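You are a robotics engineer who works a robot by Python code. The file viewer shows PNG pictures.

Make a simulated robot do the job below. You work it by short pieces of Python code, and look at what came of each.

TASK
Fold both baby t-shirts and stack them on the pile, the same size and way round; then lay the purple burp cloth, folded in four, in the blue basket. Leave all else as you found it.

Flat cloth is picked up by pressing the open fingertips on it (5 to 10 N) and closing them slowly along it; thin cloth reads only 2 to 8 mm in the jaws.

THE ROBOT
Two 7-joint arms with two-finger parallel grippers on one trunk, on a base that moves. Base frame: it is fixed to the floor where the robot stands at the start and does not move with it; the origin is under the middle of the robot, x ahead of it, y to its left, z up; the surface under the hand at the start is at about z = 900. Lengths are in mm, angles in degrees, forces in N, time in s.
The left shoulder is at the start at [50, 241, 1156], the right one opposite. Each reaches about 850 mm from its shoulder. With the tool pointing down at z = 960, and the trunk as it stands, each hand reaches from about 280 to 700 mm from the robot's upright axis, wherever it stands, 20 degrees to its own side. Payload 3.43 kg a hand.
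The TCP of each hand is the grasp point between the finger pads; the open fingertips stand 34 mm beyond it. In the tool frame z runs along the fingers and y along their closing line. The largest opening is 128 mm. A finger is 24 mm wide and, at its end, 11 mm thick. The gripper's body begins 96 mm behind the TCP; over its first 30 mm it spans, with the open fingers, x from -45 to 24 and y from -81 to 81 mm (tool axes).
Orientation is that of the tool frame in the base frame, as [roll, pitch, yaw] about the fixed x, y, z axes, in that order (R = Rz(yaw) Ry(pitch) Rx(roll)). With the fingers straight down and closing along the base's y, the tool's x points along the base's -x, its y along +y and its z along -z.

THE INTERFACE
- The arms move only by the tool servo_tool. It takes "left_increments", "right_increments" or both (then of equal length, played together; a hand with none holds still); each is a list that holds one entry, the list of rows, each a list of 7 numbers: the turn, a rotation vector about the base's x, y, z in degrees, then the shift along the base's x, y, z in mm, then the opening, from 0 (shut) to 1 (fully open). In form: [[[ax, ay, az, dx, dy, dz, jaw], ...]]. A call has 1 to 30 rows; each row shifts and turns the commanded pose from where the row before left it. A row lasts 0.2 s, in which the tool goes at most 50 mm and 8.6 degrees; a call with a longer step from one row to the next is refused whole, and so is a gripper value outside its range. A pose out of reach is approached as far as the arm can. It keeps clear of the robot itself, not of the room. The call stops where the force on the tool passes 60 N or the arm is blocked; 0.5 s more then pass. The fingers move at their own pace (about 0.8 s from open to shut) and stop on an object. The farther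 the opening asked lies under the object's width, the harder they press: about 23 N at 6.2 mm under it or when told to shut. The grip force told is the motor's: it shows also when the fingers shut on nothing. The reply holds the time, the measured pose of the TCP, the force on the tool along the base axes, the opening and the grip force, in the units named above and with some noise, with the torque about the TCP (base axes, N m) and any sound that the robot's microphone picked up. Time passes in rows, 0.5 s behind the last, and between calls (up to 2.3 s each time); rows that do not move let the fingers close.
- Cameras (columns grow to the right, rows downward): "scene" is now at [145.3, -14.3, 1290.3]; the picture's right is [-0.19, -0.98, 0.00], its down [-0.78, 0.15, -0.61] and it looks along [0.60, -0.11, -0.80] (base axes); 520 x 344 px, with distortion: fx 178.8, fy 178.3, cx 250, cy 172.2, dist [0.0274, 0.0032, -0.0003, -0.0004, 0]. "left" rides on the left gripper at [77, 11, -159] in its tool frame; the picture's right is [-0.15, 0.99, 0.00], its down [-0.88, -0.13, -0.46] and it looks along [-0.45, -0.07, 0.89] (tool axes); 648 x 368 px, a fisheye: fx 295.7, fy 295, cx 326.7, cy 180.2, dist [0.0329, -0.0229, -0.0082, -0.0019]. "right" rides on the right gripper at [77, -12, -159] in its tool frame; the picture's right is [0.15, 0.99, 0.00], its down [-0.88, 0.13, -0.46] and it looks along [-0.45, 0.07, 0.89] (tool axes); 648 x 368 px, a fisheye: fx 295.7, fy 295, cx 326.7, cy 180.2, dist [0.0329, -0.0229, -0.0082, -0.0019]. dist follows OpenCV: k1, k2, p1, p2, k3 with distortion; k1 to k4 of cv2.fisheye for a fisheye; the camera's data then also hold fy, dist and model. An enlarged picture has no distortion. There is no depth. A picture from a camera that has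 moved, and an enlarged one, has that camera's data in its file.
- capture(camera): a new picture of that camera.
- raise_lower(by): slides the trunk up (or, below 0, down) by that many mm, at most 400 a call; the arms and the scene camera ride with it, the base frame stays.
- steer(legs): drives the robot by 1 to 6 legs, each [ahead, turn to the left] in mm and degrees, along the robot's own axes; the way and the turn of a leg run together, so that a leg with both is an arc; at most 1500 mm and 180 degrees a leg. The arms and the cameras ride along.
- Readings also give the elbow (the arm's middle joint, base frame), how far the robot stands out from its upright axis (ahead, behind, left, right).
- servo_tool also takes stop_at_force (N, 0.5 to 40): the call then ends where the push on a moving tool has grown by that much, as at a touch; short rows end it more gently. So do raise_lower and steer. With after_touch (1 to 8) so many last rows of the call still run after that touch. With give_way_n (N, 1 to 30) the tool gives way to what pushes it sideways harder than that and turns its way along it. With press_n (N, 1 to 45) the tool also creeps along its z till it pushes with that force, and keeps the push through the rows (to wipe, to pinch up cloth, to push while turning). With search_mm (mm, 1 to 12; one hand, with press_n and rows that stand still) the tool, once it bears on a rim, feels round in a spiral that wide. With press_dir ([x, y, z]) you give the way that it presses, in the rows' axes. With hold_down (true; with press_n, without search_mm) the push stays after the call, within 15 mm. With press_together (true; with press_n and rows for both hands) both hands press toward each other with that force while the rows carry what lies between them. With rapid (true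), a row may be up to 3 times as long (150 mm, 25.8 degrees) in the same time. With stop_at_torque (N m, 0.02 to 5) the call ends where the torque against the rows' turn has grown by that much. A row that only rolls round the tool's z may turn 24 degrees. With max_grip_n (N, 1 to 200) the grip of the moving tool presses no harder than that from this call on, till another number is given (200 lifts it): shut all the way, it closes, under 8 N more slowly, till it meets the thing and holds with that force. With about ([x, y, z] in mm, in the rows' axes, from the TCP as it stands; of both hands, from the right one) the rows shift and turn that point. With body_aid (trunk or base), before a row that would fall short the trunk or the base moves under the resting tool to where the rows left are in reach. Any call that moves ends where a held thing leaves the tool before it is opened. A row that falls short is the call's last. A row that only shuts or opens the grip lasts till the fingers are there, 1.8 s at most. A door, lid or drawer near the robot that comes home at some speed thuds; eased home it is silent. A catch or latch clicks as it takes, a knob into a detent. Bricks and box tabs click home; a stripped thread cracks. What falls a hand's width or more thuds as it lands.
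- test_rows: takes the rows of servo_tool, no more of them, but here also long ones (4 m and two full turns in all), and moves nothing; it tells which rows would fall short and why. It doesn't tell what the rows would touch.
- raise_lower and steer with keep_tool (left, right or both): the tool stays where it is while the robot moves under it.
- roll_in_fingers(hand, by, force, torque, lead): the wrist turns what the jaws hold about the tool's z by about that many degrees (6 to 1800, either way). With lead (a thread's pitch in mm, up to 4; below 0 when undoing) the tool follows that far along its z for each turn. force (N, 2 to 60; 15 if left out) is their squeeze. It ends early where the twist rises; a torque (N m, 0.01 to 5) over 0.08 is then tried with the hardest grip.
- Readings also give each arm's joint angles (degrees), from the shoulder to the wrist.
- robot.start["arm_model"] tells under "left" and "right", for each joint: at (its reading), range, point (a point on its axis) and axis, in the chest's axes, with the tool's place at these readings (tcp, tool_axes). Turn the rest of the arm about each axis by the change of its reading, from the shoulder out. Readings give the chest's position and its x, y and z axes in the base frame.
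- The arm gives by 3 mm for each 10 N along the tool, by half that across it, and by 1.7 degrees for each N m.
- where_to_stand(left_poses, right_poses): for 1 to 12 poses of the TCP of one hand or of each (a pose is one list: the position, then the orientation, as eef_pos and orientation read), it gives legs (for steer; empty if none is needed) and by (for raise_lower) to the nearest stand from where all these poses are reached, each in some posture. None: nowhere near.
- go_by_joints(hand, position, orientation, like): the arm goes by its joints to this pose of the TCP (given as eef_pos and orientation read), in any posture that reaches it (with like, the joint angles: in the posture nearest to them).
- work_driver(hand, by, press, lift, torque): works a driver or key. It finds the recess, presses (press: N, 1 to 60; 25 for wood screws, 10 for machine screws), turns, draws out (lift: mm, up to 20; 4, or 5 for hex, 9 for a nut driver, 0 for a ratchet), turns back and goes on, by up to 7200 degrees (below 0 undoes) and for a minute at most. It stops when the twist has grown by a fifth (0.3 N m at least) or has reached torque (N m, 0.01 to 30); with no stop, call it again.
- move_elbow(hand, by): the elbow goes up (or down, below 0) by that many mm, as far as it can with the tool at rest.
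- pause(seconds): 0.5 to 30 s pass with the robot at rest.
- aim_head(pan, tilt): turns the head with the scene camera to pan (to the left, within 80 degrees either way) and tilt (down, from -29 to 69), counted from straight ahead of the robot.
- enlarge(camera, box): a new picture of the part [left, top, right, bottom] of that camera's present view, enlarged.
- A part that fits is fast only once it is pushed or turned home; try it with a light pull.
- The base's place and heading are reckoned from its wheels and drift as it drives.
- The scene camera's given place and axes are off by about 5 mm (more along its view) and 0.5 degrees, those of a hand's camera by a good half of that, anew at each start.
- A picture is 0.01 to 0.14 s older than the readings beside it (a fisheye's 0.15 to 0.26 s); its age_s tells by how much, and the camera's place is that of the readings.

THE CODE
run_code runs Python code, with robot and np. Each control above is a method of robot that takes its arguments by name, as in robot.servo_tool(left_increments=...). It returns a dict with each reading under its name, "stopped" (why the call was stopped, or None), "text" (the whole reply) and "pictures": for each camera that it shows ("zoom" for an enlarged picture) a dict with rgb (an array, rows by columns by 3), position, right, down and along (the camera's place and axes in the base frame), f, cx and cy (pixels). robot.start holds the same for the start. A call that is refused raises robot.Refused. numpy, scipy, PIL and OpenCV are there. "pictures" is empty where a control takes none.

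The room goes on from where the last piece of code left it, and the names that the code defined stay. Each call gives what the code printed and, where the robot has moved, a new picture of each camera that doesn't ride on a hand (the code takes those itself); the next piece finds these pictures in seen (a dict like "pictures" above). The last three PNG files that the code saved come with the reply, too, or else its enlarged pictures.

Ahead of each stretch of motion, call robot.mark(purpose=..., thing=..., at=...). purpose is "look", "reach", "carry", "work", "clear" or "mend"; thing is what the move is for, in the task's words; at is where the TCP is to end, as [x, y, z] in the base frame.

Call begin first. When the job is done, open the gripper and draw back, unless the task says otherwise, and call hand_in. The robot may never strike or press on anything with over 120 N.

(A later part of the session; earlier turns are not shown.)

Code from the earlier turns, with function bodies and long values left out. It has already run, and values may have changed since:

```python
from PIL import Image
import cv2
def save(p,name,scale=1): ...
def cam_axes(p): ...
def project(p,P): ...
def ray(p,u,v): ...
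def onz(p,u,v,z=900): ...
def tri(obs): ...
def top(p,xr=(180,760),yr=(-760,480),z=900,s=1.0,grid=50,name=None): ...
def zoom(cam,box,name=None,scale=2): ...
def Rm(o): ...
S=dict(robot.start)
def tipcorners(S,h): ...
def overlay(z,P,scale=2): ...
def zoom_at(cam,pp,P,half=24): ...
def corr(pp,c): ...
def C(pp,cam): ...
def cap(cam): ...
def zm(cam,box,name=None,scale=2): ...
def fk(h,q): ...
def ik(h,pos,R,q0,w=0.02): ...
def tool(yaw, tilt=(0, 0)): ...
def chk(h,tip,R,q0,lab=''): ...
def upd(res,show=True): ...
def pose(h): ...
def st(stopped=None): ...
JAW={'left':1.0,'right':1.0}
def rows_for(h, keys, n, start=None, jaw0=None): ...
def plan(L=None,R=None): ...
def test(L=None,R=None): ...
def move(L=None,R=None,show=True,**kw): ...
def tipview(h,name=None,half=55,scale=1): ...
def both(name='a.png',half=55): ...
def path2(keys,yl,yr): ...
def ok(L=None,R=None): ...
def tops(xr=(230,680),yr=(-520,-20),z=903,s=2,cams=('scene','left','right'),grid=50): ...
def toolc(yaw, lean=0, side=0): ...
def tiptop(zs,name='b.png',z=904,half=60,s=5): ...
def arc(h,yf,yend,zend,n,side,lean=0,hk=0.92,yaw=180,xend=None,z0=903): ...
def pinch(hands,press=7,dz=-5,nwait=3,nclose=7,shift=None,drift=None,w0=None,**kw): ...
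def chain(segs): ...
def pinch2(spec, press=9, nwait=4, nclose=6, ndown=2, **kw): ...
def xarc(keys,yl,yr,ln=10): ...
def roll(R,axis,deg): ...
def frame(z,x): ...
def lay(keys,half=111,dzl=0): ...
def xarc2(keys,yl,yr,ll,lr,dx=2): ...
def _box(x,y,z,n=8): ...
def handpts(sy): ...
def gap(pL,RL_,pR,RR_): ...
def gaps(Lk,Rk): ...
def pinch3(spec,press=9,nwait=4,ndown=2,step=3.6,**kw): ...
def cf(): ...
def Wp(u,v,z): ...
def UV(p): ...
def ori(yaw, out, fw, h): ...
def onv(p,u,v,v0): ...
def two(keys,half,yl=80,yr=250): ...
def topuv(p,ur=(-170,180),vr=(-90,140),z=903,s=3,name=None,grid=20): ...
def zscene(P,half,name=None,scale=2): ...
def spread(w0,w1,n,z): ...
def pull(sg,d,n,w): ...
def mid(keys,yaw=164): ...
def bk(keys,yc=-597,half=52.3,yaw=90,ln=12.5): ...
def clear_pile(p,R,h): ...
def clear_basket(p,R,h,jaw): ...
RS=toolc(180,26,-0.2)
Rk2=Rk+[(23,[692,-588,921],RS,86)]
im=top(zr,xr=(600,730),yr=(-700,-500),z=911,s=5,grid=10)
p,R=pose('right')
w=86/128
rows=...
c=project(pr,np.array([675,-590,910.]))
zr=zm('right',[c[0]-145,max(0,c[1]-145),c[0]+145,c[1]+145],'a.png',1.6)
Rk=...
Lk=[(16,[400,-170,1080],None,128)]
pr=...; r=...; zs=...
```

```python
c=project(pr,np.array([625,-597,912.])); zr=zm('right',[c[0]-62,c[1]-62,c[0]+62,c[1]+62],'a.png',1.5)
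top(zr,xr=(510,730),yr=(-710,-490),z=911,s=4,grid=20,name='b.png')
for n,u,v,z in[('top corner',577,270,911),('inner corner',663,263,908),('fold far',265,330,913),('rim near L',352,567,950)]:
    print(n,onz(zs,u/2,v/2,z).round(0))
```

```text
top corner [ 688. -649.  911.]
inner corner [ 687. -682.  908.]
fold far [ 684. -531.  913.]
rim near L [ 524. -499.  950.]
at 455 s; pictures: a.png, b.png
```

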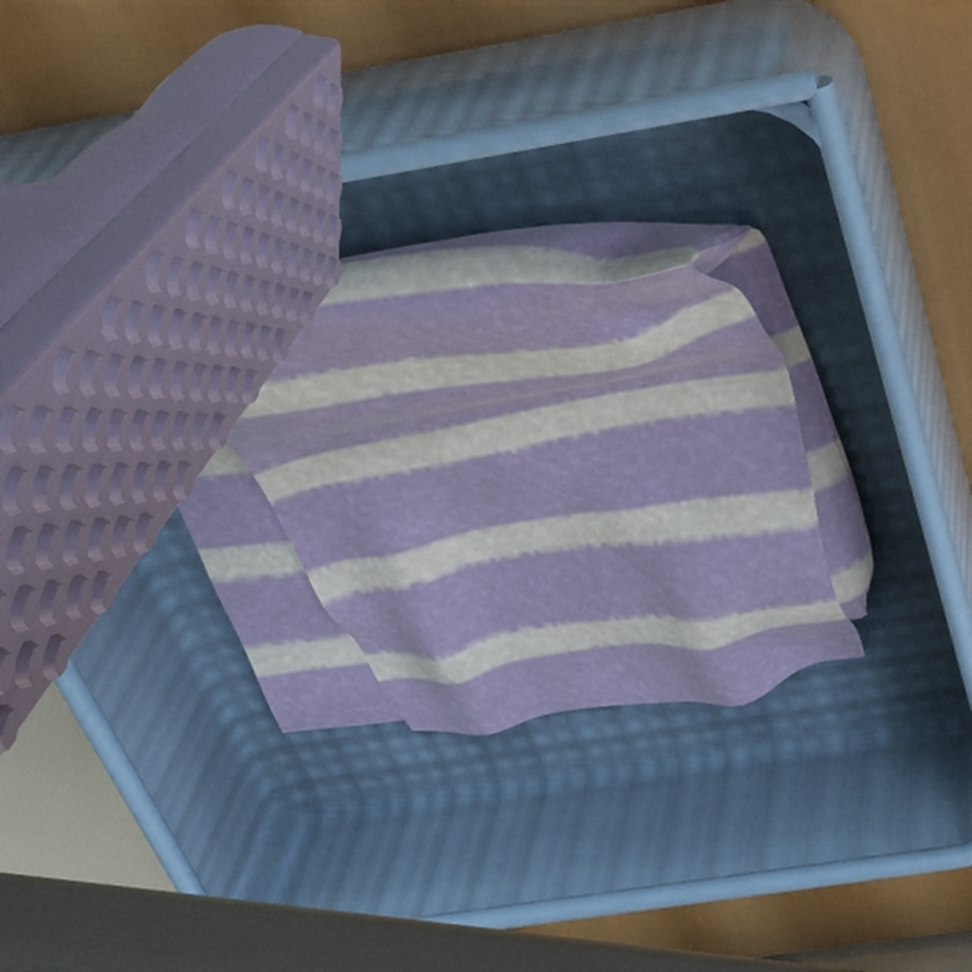

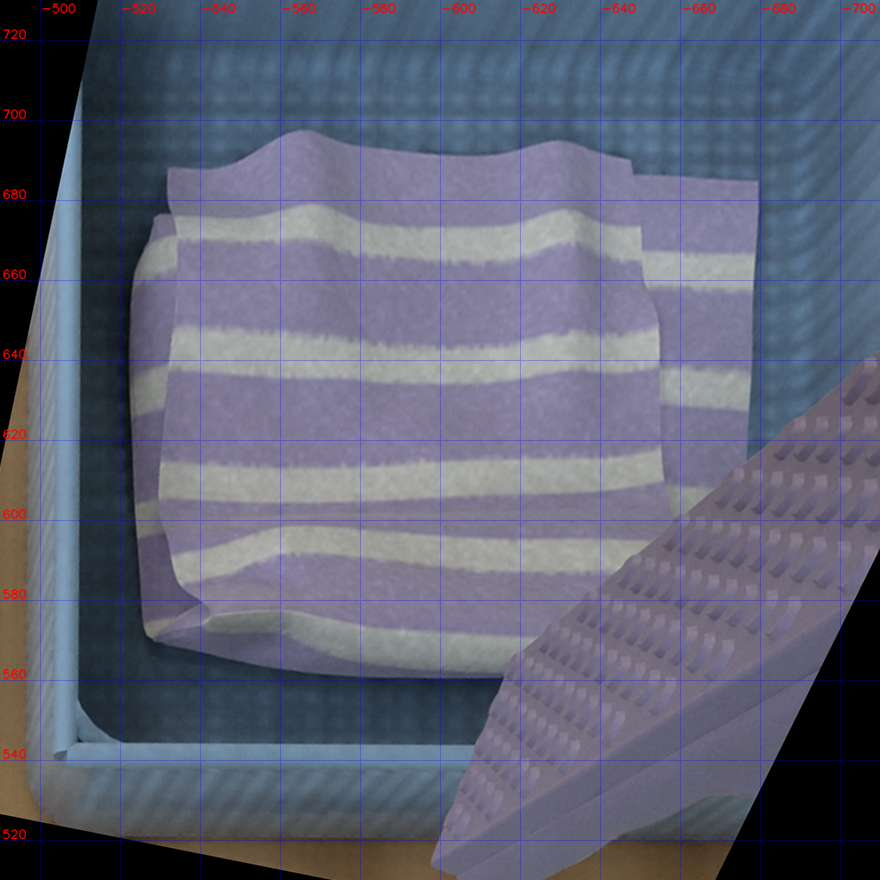

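Request:
hand_in()

```text
Handed in.
```

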